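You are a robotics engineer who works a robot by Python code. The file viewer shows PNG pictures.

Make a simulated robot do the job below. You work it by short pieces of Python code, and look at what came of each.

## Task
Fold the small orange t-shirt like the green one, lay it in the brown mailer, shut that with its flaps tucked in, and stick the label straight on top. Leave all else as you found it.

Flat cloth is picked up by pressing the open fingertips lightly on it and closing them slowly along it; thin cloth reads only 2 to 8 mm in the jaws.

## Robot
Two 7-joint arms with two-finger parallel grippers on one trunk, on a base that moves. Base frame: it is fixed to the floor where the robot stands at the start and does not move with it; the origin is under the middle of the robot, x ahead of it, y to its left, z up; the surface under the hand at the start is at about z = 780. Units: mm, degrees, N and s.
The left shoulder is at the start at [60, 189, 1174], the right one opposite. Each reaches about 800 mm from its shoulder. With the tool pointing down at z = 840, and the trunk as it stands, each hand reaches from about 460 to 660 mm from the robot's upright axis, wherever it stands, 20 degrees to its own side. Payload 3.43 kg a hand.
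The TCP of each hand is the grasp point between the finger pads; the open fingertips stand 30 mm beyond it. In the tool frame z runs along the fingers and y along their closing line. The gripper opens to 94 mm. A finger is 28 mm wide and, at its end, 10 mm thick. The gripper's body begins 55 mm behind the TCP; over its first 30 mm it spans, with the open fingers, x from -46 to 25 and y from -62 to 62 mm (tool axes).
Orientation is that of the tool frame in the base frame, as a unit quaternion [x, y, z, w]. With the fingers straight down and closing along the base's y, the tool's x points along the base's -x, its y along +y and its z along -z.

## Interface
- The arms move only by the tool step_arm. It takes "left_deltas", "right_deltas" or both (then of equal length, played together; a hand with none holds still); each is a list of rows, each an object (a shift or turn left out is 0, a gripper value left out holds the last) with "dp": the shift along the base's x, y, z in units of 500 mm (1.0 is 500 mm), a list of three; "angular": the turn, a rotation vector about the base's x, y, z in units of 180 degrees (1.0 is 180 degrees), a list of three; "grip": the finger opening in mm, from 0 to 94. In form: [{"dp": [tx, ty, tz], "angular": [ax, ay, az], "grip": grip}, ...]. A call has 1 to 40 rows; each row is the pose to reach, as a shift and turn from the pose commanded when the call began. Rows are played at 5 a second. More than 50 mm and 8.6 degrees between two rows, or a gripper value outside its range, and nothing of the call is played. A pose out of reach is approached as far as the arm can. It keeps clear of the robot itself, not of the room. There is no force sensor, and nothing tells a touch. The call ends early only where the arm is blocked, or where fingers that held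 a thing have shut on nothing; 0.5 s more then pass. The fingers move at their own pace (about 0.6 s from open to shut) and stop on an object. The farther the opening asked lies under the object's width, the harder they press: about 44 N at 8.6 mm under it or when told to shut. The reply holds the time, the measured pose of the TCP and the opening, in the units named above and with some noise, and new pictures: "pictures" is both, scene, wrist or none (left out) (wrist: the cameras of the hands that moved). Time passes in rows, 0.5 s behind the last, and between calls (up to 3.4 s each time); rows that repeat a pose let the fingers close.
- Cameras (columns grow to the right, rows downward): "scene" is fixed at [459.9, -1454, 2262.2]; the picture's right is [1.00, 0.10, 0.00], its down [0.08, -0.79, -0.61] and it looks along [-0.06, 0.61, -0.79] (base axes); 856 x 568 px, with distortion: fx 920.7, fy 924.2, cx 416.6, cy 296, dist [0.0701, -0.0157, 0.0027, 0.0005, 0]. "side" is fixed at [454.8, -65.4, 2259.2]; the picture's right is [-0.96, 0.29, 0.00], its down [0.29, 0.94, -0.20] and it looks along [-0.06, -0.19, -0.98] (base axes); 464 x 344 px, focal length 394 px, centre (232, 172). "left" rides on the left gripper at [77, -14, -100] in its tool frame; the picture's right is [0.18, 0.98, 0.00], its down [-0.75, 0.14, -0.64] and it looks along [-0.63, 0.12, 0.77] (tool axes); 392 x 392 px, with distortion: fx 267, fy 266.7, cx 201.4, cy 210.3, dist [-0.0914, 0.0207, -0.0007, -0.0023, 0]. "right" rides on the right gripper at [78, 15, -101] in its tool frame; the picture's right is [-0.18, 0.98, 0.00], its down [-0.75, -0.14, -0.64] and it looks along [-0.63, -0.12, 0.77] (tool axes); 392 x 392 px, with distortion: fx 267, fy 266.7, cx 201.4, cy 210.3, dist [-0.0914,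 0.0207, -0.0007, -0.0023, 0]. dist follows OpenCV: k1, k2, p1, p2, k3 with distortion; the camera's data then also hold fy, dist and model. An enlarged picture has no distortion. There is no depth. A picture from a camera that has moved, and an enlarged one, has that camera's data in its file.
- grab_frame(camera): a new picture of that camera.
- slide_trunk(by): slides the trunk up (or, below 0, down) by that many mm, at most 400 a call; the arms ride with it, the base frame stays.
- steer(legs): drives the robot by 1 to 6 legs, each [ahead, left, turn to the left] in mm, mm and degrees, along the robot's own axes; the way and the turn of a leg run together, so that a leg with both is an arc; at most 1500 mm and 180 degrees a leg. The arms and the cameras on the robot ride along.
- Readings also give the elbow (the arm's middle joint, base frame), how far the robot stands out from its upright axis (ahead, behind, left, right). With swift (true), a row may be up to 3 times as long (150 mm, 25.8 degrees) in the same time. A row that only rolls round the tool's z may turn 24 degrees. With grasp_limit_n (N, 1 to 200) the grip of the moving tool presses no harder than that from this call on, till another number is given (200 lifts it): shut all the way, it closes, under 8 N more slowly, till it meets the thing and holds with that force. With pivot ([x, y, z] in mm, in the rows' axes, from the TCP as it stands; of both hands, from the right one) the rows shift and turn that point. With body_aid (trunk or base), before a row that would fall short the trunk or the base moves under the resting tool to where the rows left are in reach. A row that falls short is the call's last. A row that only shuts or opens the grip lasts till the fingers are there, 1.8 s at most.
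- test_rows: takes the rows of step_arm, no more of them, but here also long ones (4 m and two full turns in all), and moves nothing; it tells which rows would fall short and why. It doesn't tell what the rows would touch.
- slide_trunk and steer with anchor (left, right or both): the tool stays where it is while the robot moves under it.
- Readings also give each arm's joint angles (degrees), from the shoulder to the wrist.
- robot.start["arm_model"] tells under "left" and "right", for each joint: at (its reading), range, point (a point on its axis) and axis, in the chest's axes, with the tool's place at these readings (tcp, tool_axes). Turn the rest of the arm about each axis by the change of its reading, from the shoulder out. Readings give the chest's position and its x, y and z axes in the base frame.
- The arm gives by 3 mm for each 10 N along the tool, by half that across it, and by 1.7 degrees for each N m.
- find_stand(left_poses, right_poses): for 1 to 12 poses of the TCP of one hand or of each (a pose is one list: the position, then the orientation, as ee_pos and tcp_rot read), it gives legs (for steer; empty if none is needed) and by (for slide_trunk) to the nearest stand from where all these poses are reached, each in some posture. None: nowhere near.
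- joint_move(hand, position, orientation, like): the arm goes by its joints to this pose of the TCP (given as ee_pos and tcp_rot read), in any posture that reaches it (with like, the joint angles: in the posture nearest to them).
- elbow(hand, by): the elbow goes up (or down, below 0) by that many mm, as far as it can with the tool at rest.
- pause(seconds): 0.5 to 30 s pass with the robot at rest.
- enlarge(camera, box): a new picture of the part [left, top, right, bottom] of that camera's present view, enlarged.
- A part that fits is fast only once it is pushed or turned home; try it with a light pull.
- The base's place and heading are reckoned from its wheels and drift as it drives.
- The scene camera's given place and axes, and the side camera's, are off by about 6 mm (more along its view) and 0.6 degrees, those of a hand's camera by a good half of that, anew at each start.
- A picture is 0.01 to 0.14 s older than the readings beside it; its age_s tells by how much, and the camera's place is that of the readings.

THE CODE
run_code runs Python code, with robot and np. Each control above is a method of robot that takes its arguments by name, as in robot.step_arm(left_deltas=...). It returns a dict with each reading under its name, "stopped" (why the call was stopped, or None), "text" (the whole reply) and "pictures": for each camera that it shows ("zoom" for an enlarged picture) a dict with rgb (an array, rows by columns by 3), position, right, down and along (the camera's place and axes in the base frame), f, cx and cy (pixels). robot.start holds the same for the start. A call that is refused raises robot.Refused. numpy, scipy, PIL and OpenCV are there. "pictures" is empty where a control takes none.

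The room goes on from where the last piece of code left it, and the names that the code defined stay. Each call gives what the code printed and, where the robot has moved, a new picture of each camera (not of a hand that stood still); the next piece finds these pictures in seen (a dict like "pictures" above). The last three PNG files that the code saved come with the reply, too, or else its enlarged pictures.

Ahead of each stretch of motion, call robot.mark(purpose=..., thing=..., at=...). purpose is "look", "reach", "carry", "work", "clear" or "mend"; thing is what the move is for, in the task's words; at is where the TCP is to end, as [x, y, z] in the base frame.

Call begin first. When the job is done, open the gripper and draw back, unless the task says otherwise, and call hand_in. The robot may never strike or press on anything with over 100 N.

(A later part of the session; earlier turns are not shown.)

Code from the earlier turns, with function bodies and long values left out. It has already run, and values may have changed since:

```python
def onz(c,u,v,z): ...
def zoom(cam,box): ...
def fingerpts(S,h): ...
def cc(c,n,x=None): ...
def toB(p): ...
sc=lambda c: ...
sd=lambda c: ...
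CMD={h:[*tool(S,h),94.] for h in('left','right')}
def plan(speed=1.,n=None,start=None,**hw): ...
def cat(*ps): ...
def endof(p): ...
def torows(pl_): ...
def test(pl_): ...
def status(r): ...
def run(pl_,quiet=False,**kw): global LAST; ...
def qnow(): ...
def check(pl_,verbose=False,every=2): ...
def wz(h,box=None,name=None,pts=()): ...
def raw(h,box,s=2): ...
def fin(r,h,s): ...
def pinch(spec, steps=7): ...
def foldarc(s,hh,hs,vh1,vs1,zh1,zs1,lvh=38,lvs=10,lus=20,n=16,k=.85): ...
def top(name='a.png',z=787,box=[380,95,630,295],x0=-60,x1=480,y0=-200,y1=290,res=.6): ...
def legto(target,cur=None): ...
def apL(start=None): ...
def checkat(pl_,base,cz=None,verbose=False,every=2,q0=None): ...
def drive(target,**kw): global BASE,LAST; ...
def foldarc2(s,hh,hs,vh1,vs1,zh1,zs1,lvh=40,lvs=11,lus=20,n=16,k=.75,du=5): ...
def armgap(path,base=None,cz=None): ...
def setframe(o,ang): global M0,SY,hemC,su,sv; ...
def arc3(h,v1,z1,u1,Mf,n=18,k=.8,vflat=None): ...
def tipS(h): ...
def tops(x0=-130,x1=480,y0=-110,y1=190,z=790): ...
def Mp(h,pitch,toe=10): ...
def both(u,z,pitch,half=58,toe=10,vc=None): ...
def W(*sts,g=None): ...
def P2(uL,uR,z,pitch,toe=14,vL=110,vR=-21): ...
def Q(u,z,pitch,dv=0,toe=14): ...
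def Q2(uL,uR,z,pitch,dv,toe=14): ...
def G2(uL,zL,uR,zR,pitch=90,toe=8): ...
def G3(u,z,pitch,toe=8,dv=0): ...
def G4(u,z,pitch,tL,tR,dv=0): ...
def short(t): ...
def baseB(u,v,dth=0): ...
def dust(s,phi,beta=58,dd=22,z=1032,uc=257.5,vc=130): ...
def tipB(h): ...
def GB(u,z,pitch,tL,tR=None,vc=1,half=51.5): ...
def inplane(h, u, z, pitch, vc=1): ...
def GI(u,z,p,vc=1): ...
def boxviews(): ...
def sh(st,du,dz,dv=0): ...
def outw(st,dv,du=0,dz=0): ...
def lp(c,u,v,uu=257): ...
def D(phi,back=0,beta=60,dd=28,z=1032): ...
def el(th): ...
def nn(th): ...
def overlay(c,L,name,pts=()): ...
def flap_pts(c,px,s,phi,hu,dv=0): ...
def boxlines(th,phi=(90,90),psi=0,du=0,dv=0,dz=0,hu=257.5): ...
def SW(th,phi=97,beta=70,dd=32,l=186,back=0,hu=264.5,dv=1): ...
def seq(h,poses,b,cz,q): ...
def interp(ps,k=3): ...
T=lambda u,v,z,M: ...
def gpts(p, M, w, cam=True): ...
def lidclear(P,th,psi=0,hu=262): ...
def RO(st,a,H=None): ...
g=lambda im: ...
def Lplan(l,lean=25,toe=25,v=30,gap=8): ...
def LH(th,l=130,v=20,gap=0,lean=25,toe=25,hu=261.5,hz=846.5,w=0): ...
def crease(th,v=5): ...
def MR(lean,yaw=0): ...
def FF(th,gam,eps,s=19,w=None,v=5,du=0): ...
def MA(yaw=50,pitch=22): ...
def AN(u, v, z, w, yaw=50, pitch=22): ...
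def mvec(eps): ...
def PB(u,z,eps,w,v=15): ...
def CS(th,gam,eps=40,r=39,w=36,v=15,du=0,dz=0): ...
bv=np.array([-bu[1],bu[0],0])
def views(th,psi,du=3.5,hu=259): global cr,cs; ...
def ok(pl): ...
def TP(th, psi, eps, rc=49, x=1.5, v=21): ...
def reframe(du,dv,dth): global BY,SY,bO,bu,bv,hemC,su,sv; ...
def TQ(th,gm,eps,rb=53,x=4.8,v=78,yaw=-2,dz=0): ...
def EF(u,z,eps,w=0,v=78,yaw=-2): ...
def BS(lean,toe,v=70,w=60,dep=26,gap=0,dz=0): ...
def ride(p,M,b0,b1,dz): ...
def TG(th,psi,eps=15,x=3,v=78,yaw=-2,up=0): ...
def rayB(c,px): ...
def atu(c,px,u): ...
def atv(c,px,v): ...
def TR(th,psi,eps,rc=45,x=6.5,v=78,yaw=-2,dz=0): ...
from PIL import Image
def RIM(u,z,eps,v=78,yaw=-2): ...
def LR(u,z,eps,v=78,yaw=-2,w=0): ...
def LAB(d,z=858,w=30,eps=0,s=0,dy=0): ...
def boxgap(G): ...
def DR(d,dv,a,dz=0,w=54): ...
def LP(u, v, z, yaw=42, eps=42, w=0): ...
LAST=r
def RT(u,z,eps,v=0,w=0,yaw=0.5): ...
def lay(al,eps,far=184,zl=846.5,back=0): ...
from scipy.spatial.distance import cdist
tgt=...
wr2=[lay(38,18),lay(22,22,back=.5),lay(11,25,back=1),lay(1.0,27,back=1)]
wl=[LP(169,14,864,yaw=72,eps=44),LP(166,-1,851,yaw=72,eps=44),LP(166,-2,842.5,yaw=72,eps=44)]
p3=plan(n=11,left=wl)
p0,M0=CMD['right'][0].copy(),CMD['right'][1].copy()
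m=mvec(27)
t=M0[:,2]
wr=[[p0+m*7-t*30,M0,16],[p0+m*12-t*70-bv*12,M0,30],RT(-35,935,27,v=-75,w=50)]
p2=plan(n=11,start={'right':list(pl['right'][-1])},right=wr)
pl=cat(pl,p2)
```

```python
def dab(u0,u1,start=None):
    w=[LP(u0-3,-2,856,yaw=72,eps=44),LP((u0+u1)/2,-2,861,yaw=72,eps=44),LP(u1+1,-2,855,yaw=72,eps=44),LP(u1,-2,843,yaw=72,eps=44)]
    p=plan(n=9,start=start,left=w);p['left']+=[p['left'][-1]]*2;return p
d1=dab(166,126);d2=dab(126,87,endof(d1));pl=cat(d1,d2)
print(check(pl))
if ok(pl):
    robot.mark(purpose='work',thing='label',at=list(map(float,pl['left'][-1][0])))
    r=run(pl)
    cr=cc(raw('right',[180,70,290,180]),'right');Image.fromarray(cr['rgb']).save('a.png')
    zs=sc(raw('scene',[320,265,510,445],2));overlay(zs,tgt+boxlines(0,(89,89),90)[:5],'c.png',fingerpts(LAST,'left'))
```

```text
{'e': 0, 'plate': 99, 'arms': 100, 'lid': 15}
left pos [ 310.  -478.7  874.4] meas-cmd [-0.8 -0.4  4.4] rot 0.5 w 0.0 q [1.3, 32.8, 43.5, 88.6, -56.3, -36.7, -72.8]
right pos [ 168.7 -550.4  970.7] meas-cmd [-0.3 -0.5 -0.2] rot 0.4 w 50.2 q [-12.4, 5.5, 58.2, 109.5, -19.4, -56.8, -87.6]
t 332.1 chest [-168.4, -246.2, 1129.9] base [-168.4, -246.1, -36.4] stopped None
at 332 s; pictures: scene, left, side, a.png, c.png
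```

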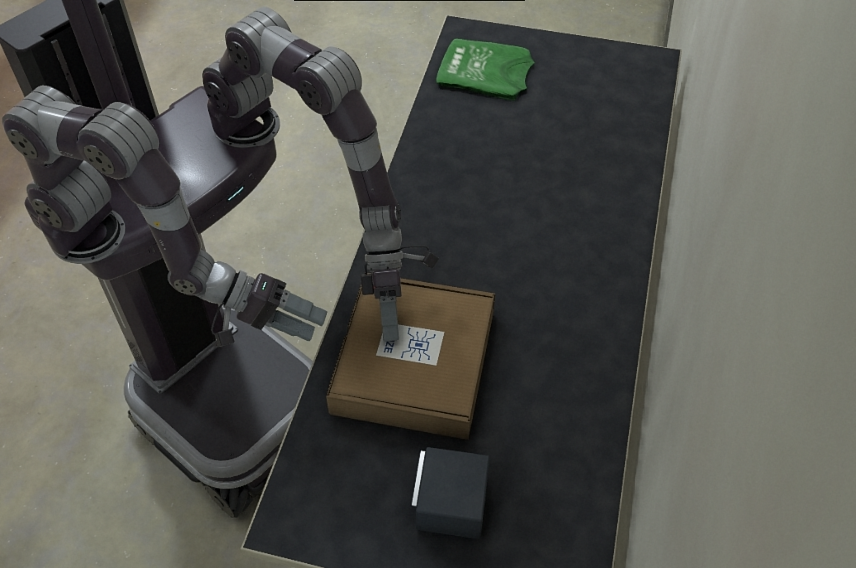

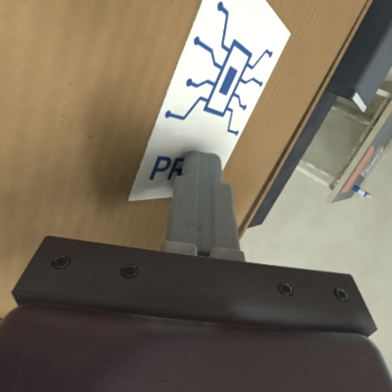

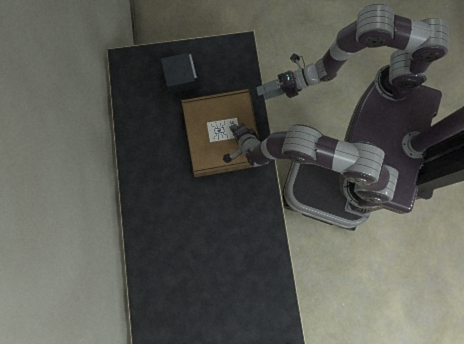

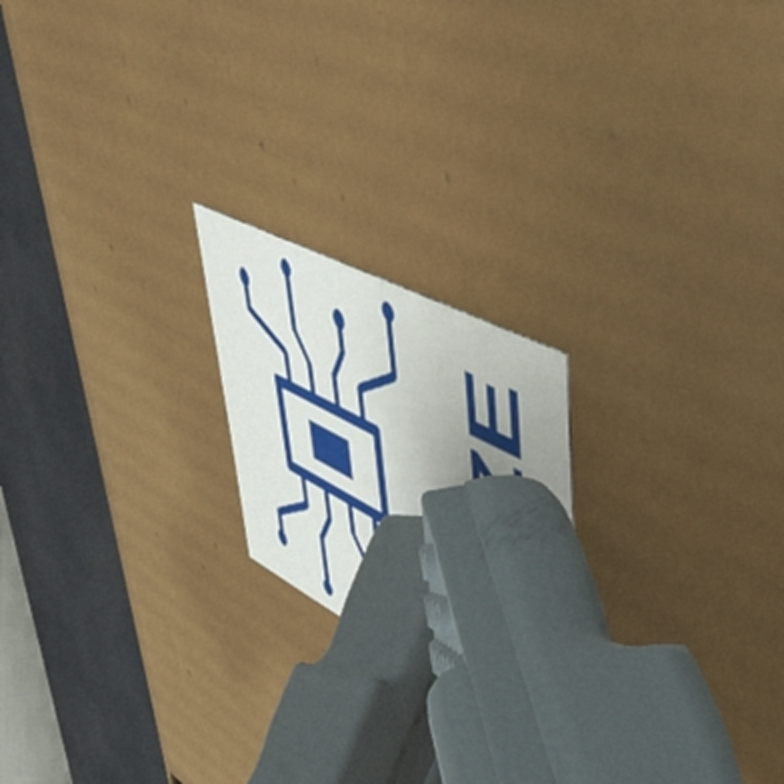

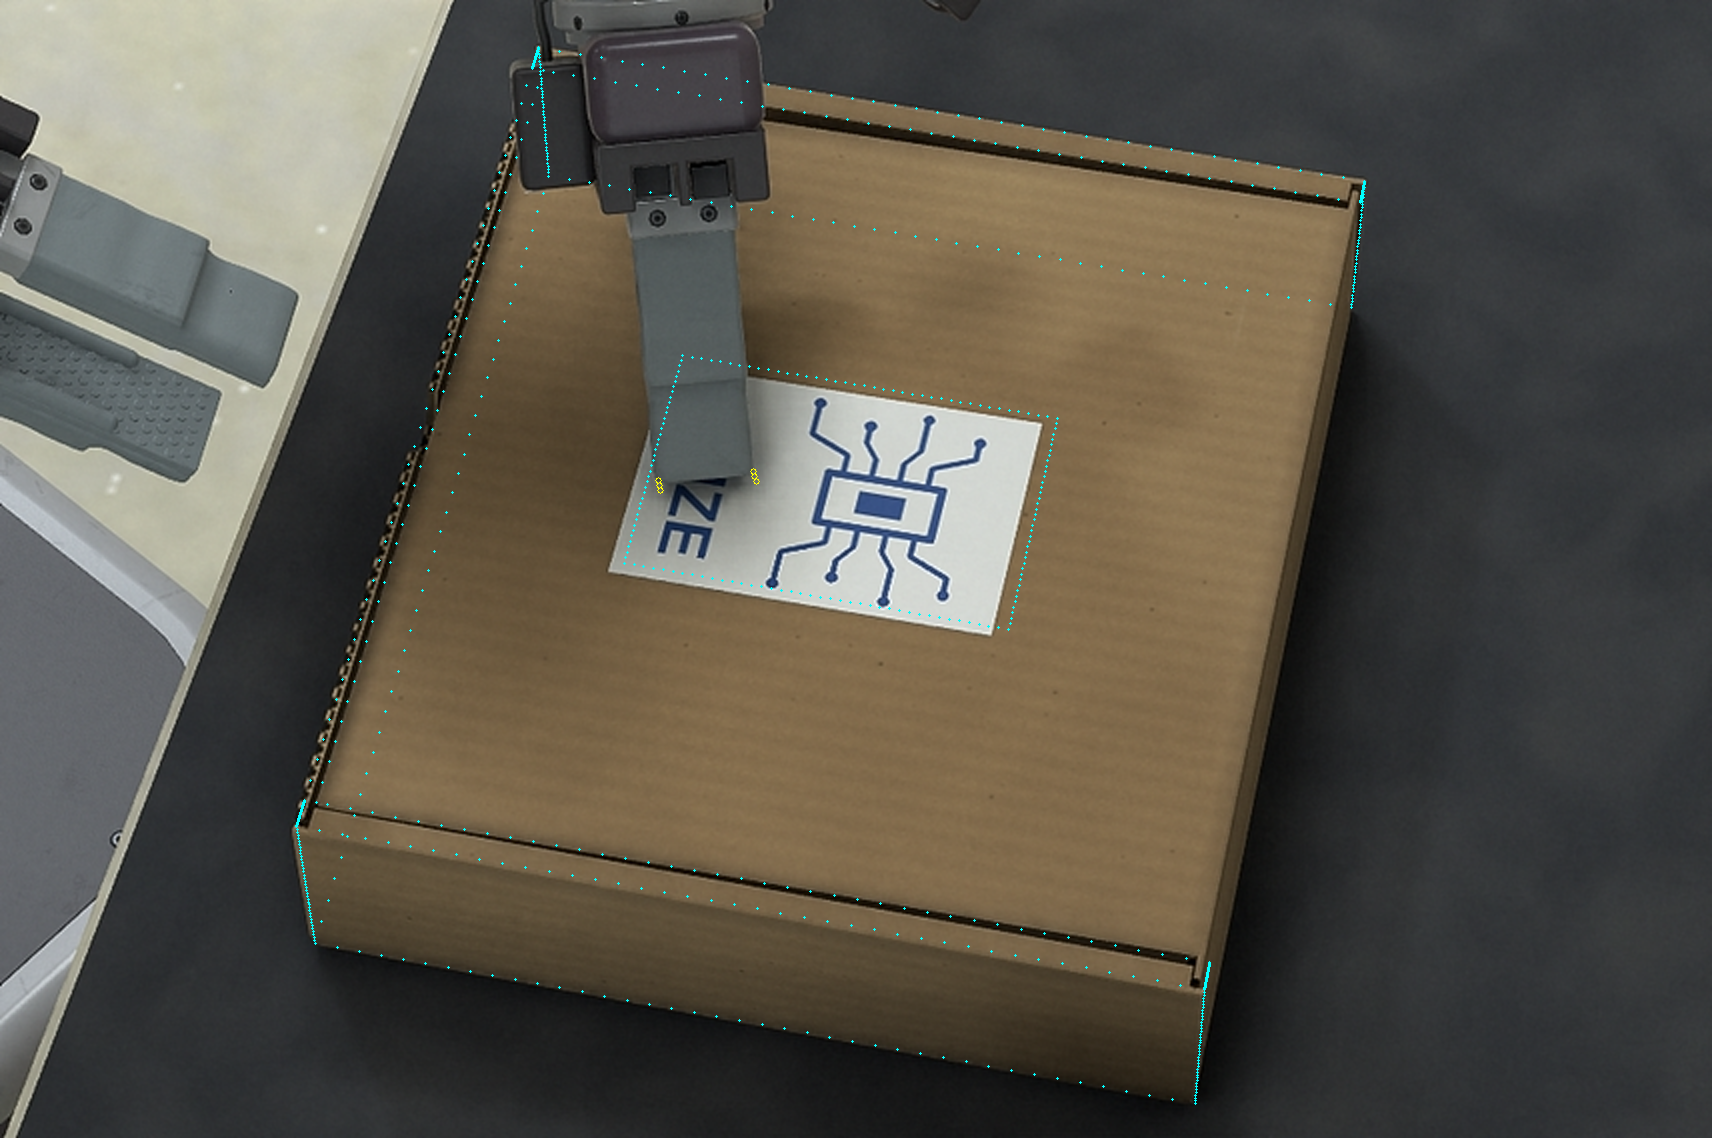

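```python
wl=[LP(87,1,866,yaw=72,eps=44),LP(85,70,925,yaw=64,eps=44,w=25),LP(70,190,965,yaw=50,eps=44,w=50)]
pl=plan(n=13,left=wl)
print(check(pl))
if ok(pl):
    robot.mark(purpose='clear',thing='label',at=list(map(float,wl[-1][0])))
    r=run(pl)
    cr=cc(raw('right',[150,0,392,242]),'right');Image.fromarray(g(cr['rgb'])).save('a.png')
    zs=sc(raw('scene',[320,265,510,445],2));Image.fromarray(zs['rgb']).save('c.png')
    zd=sd(zoom('side',[170,82,280,185]));Image.fromarray(zd['rgb']).save('b.png')
```

```text
{'e': 0, 'plate': 99, 'arms': 100, 'lid': 94}
left pos [ 319.2 -302.2 1010.4] meas-cmd [-0.7 -0.   0.4] rot 0.1 w 50.2 q [25.1, -1.0, 38.4, 121.9, -65.7, -34.0, -63.6]
right pos [ 169.4 -550.8  970.7] meas-cmd [ 0.4 -0.9 -0.2] rot 0.2 w 50.2 q [-12.4, 5.4, 58.2, 109.5, -19.4, -56.8, -87.6]
t 335.2 chest [-167.4, -246.8, 1129.8] base [-168.3, -246.2, -36.4] stopped None
at 335 s; pictures: scene, left, side, a.png, c.png, b.png
```

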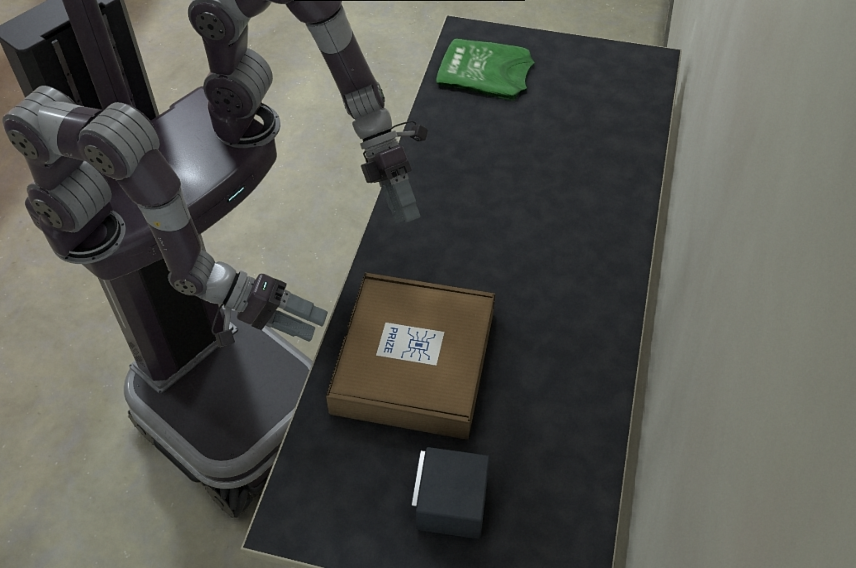

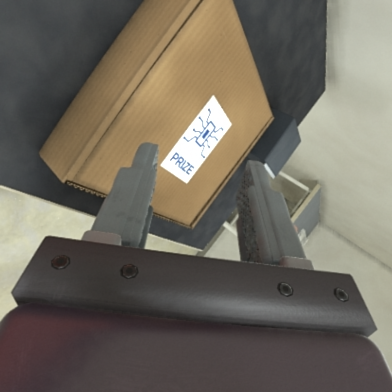

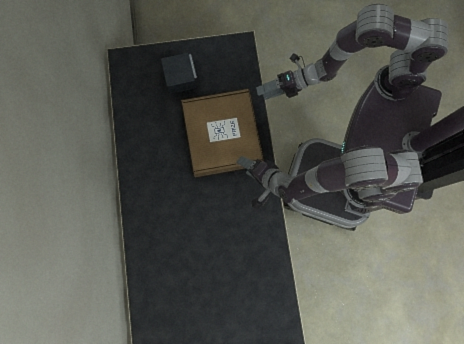

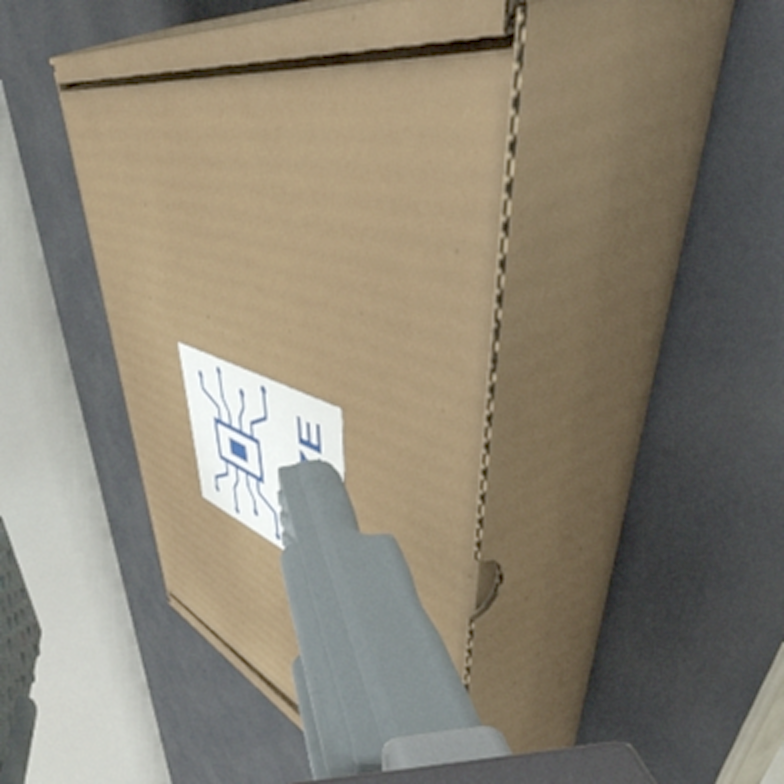

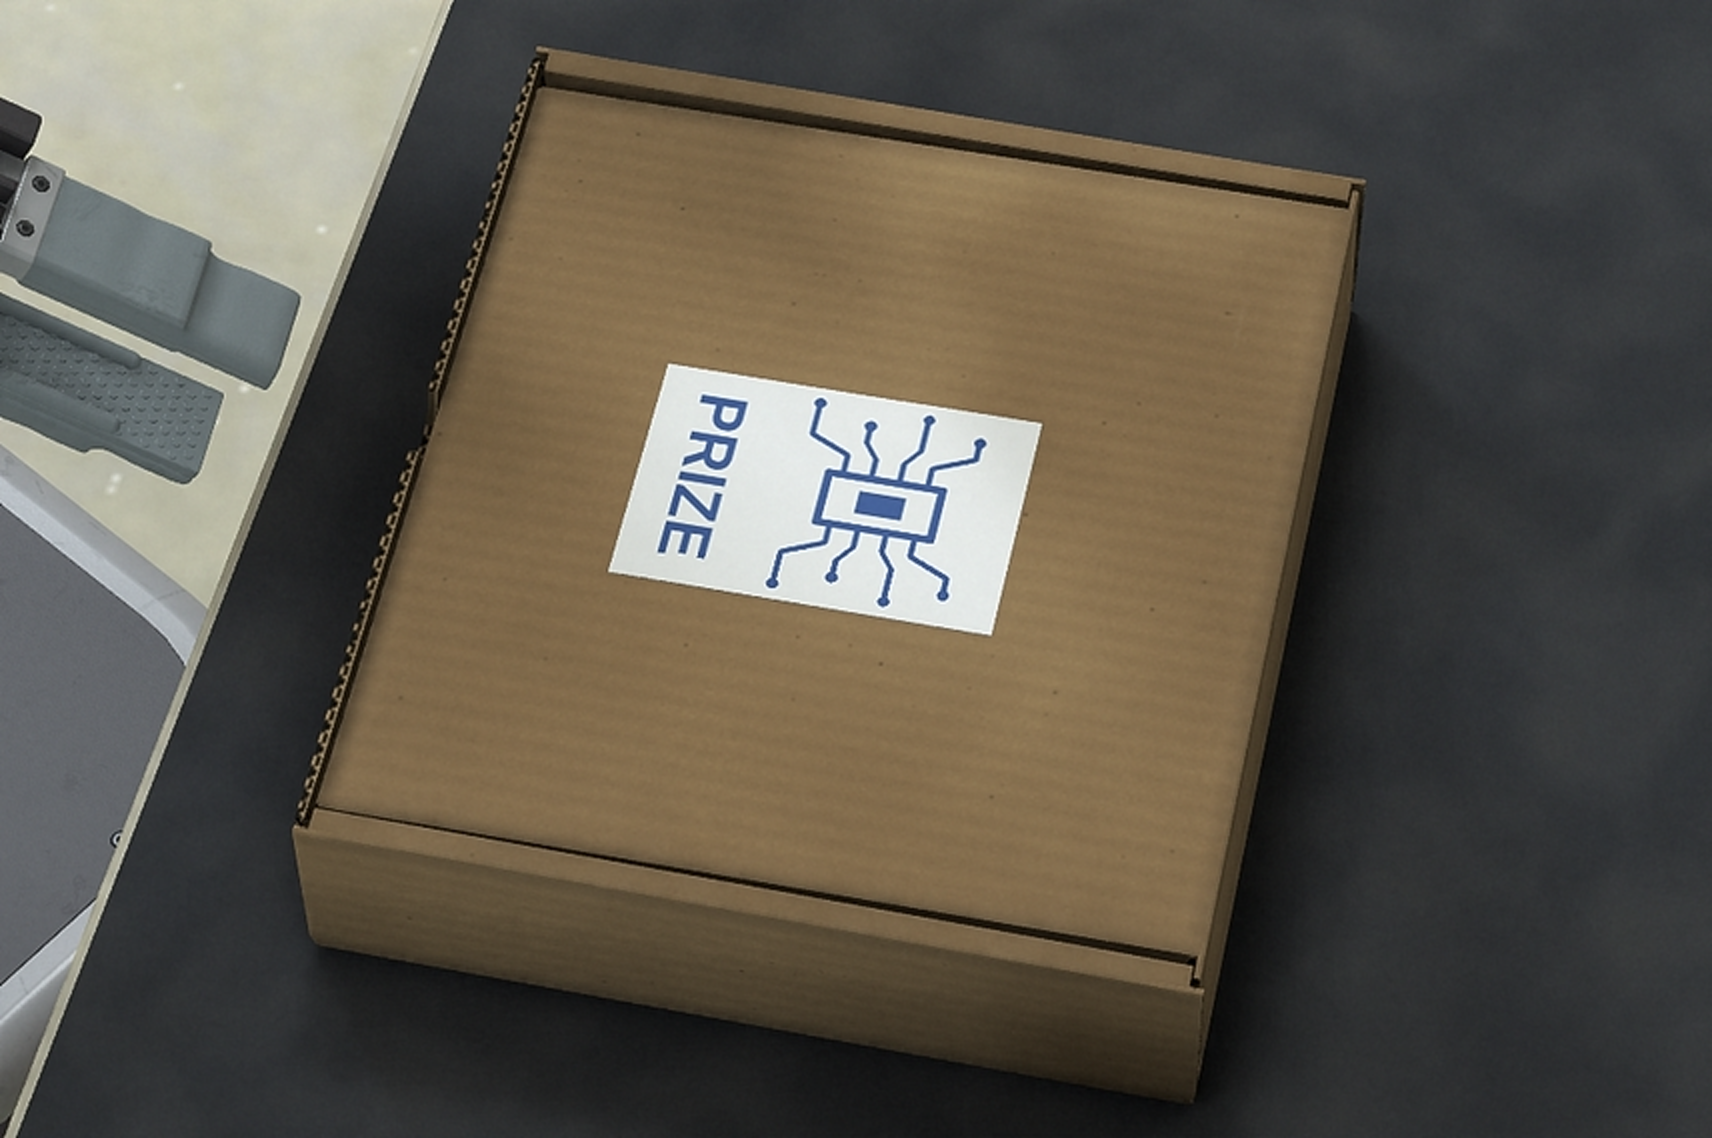

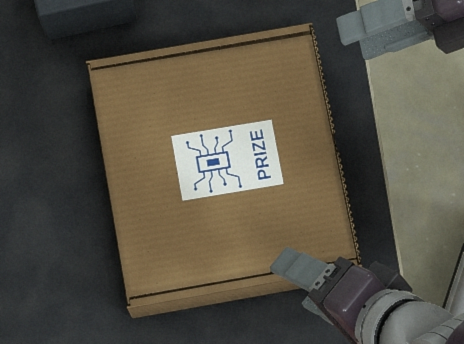

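```python
Q=[onz(zs,*px,846) for px in[(609,571),(991,635),(1042,423),(667,364)]]
K=[onz(zs,*px,847.5) for px in[(294,829),(1203,991),(1366,181),(537,46)]]
def hd(K): return np.degrees([np.arctan2(*(K[1]-K[0])[1::-1]),np.arctan2(*(K[2]-K[3])[1::-1]),np.arctan2(*(K[3]-K[0])[1::-1])-np.pi/2,np.arctan2(*(K[2]-K[1])[1::-1])-np.pi/2])
print('label',hd(Q).mean(),toB(np.mean(Q,0)),'box',hd(K).mean(),np.mean(K,0))
a=robot.start['pictures']['scene']['rgb'];b=robot.grab_frame(camera='scene')['pictures']['scene']['rgb']
Image.fromarray(np.vstack([a,b])).save('a.png')
```

```text
label -6.239869152352595 [123.   -2.8 846. ] box -6.465472750208758 [ 356.3 -495.9  847.5]
at 335 s; pictures: a.png
```

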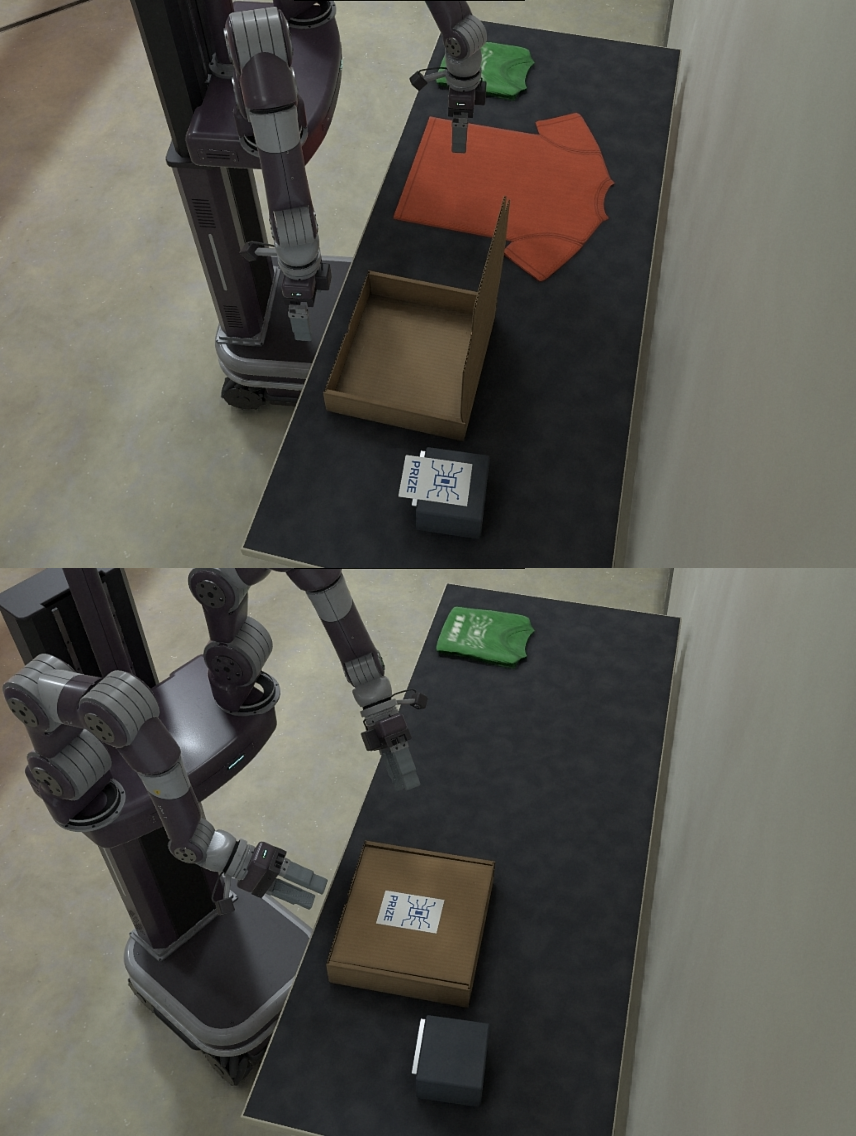

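Request:
hand_in()

```text
Handed in.
```

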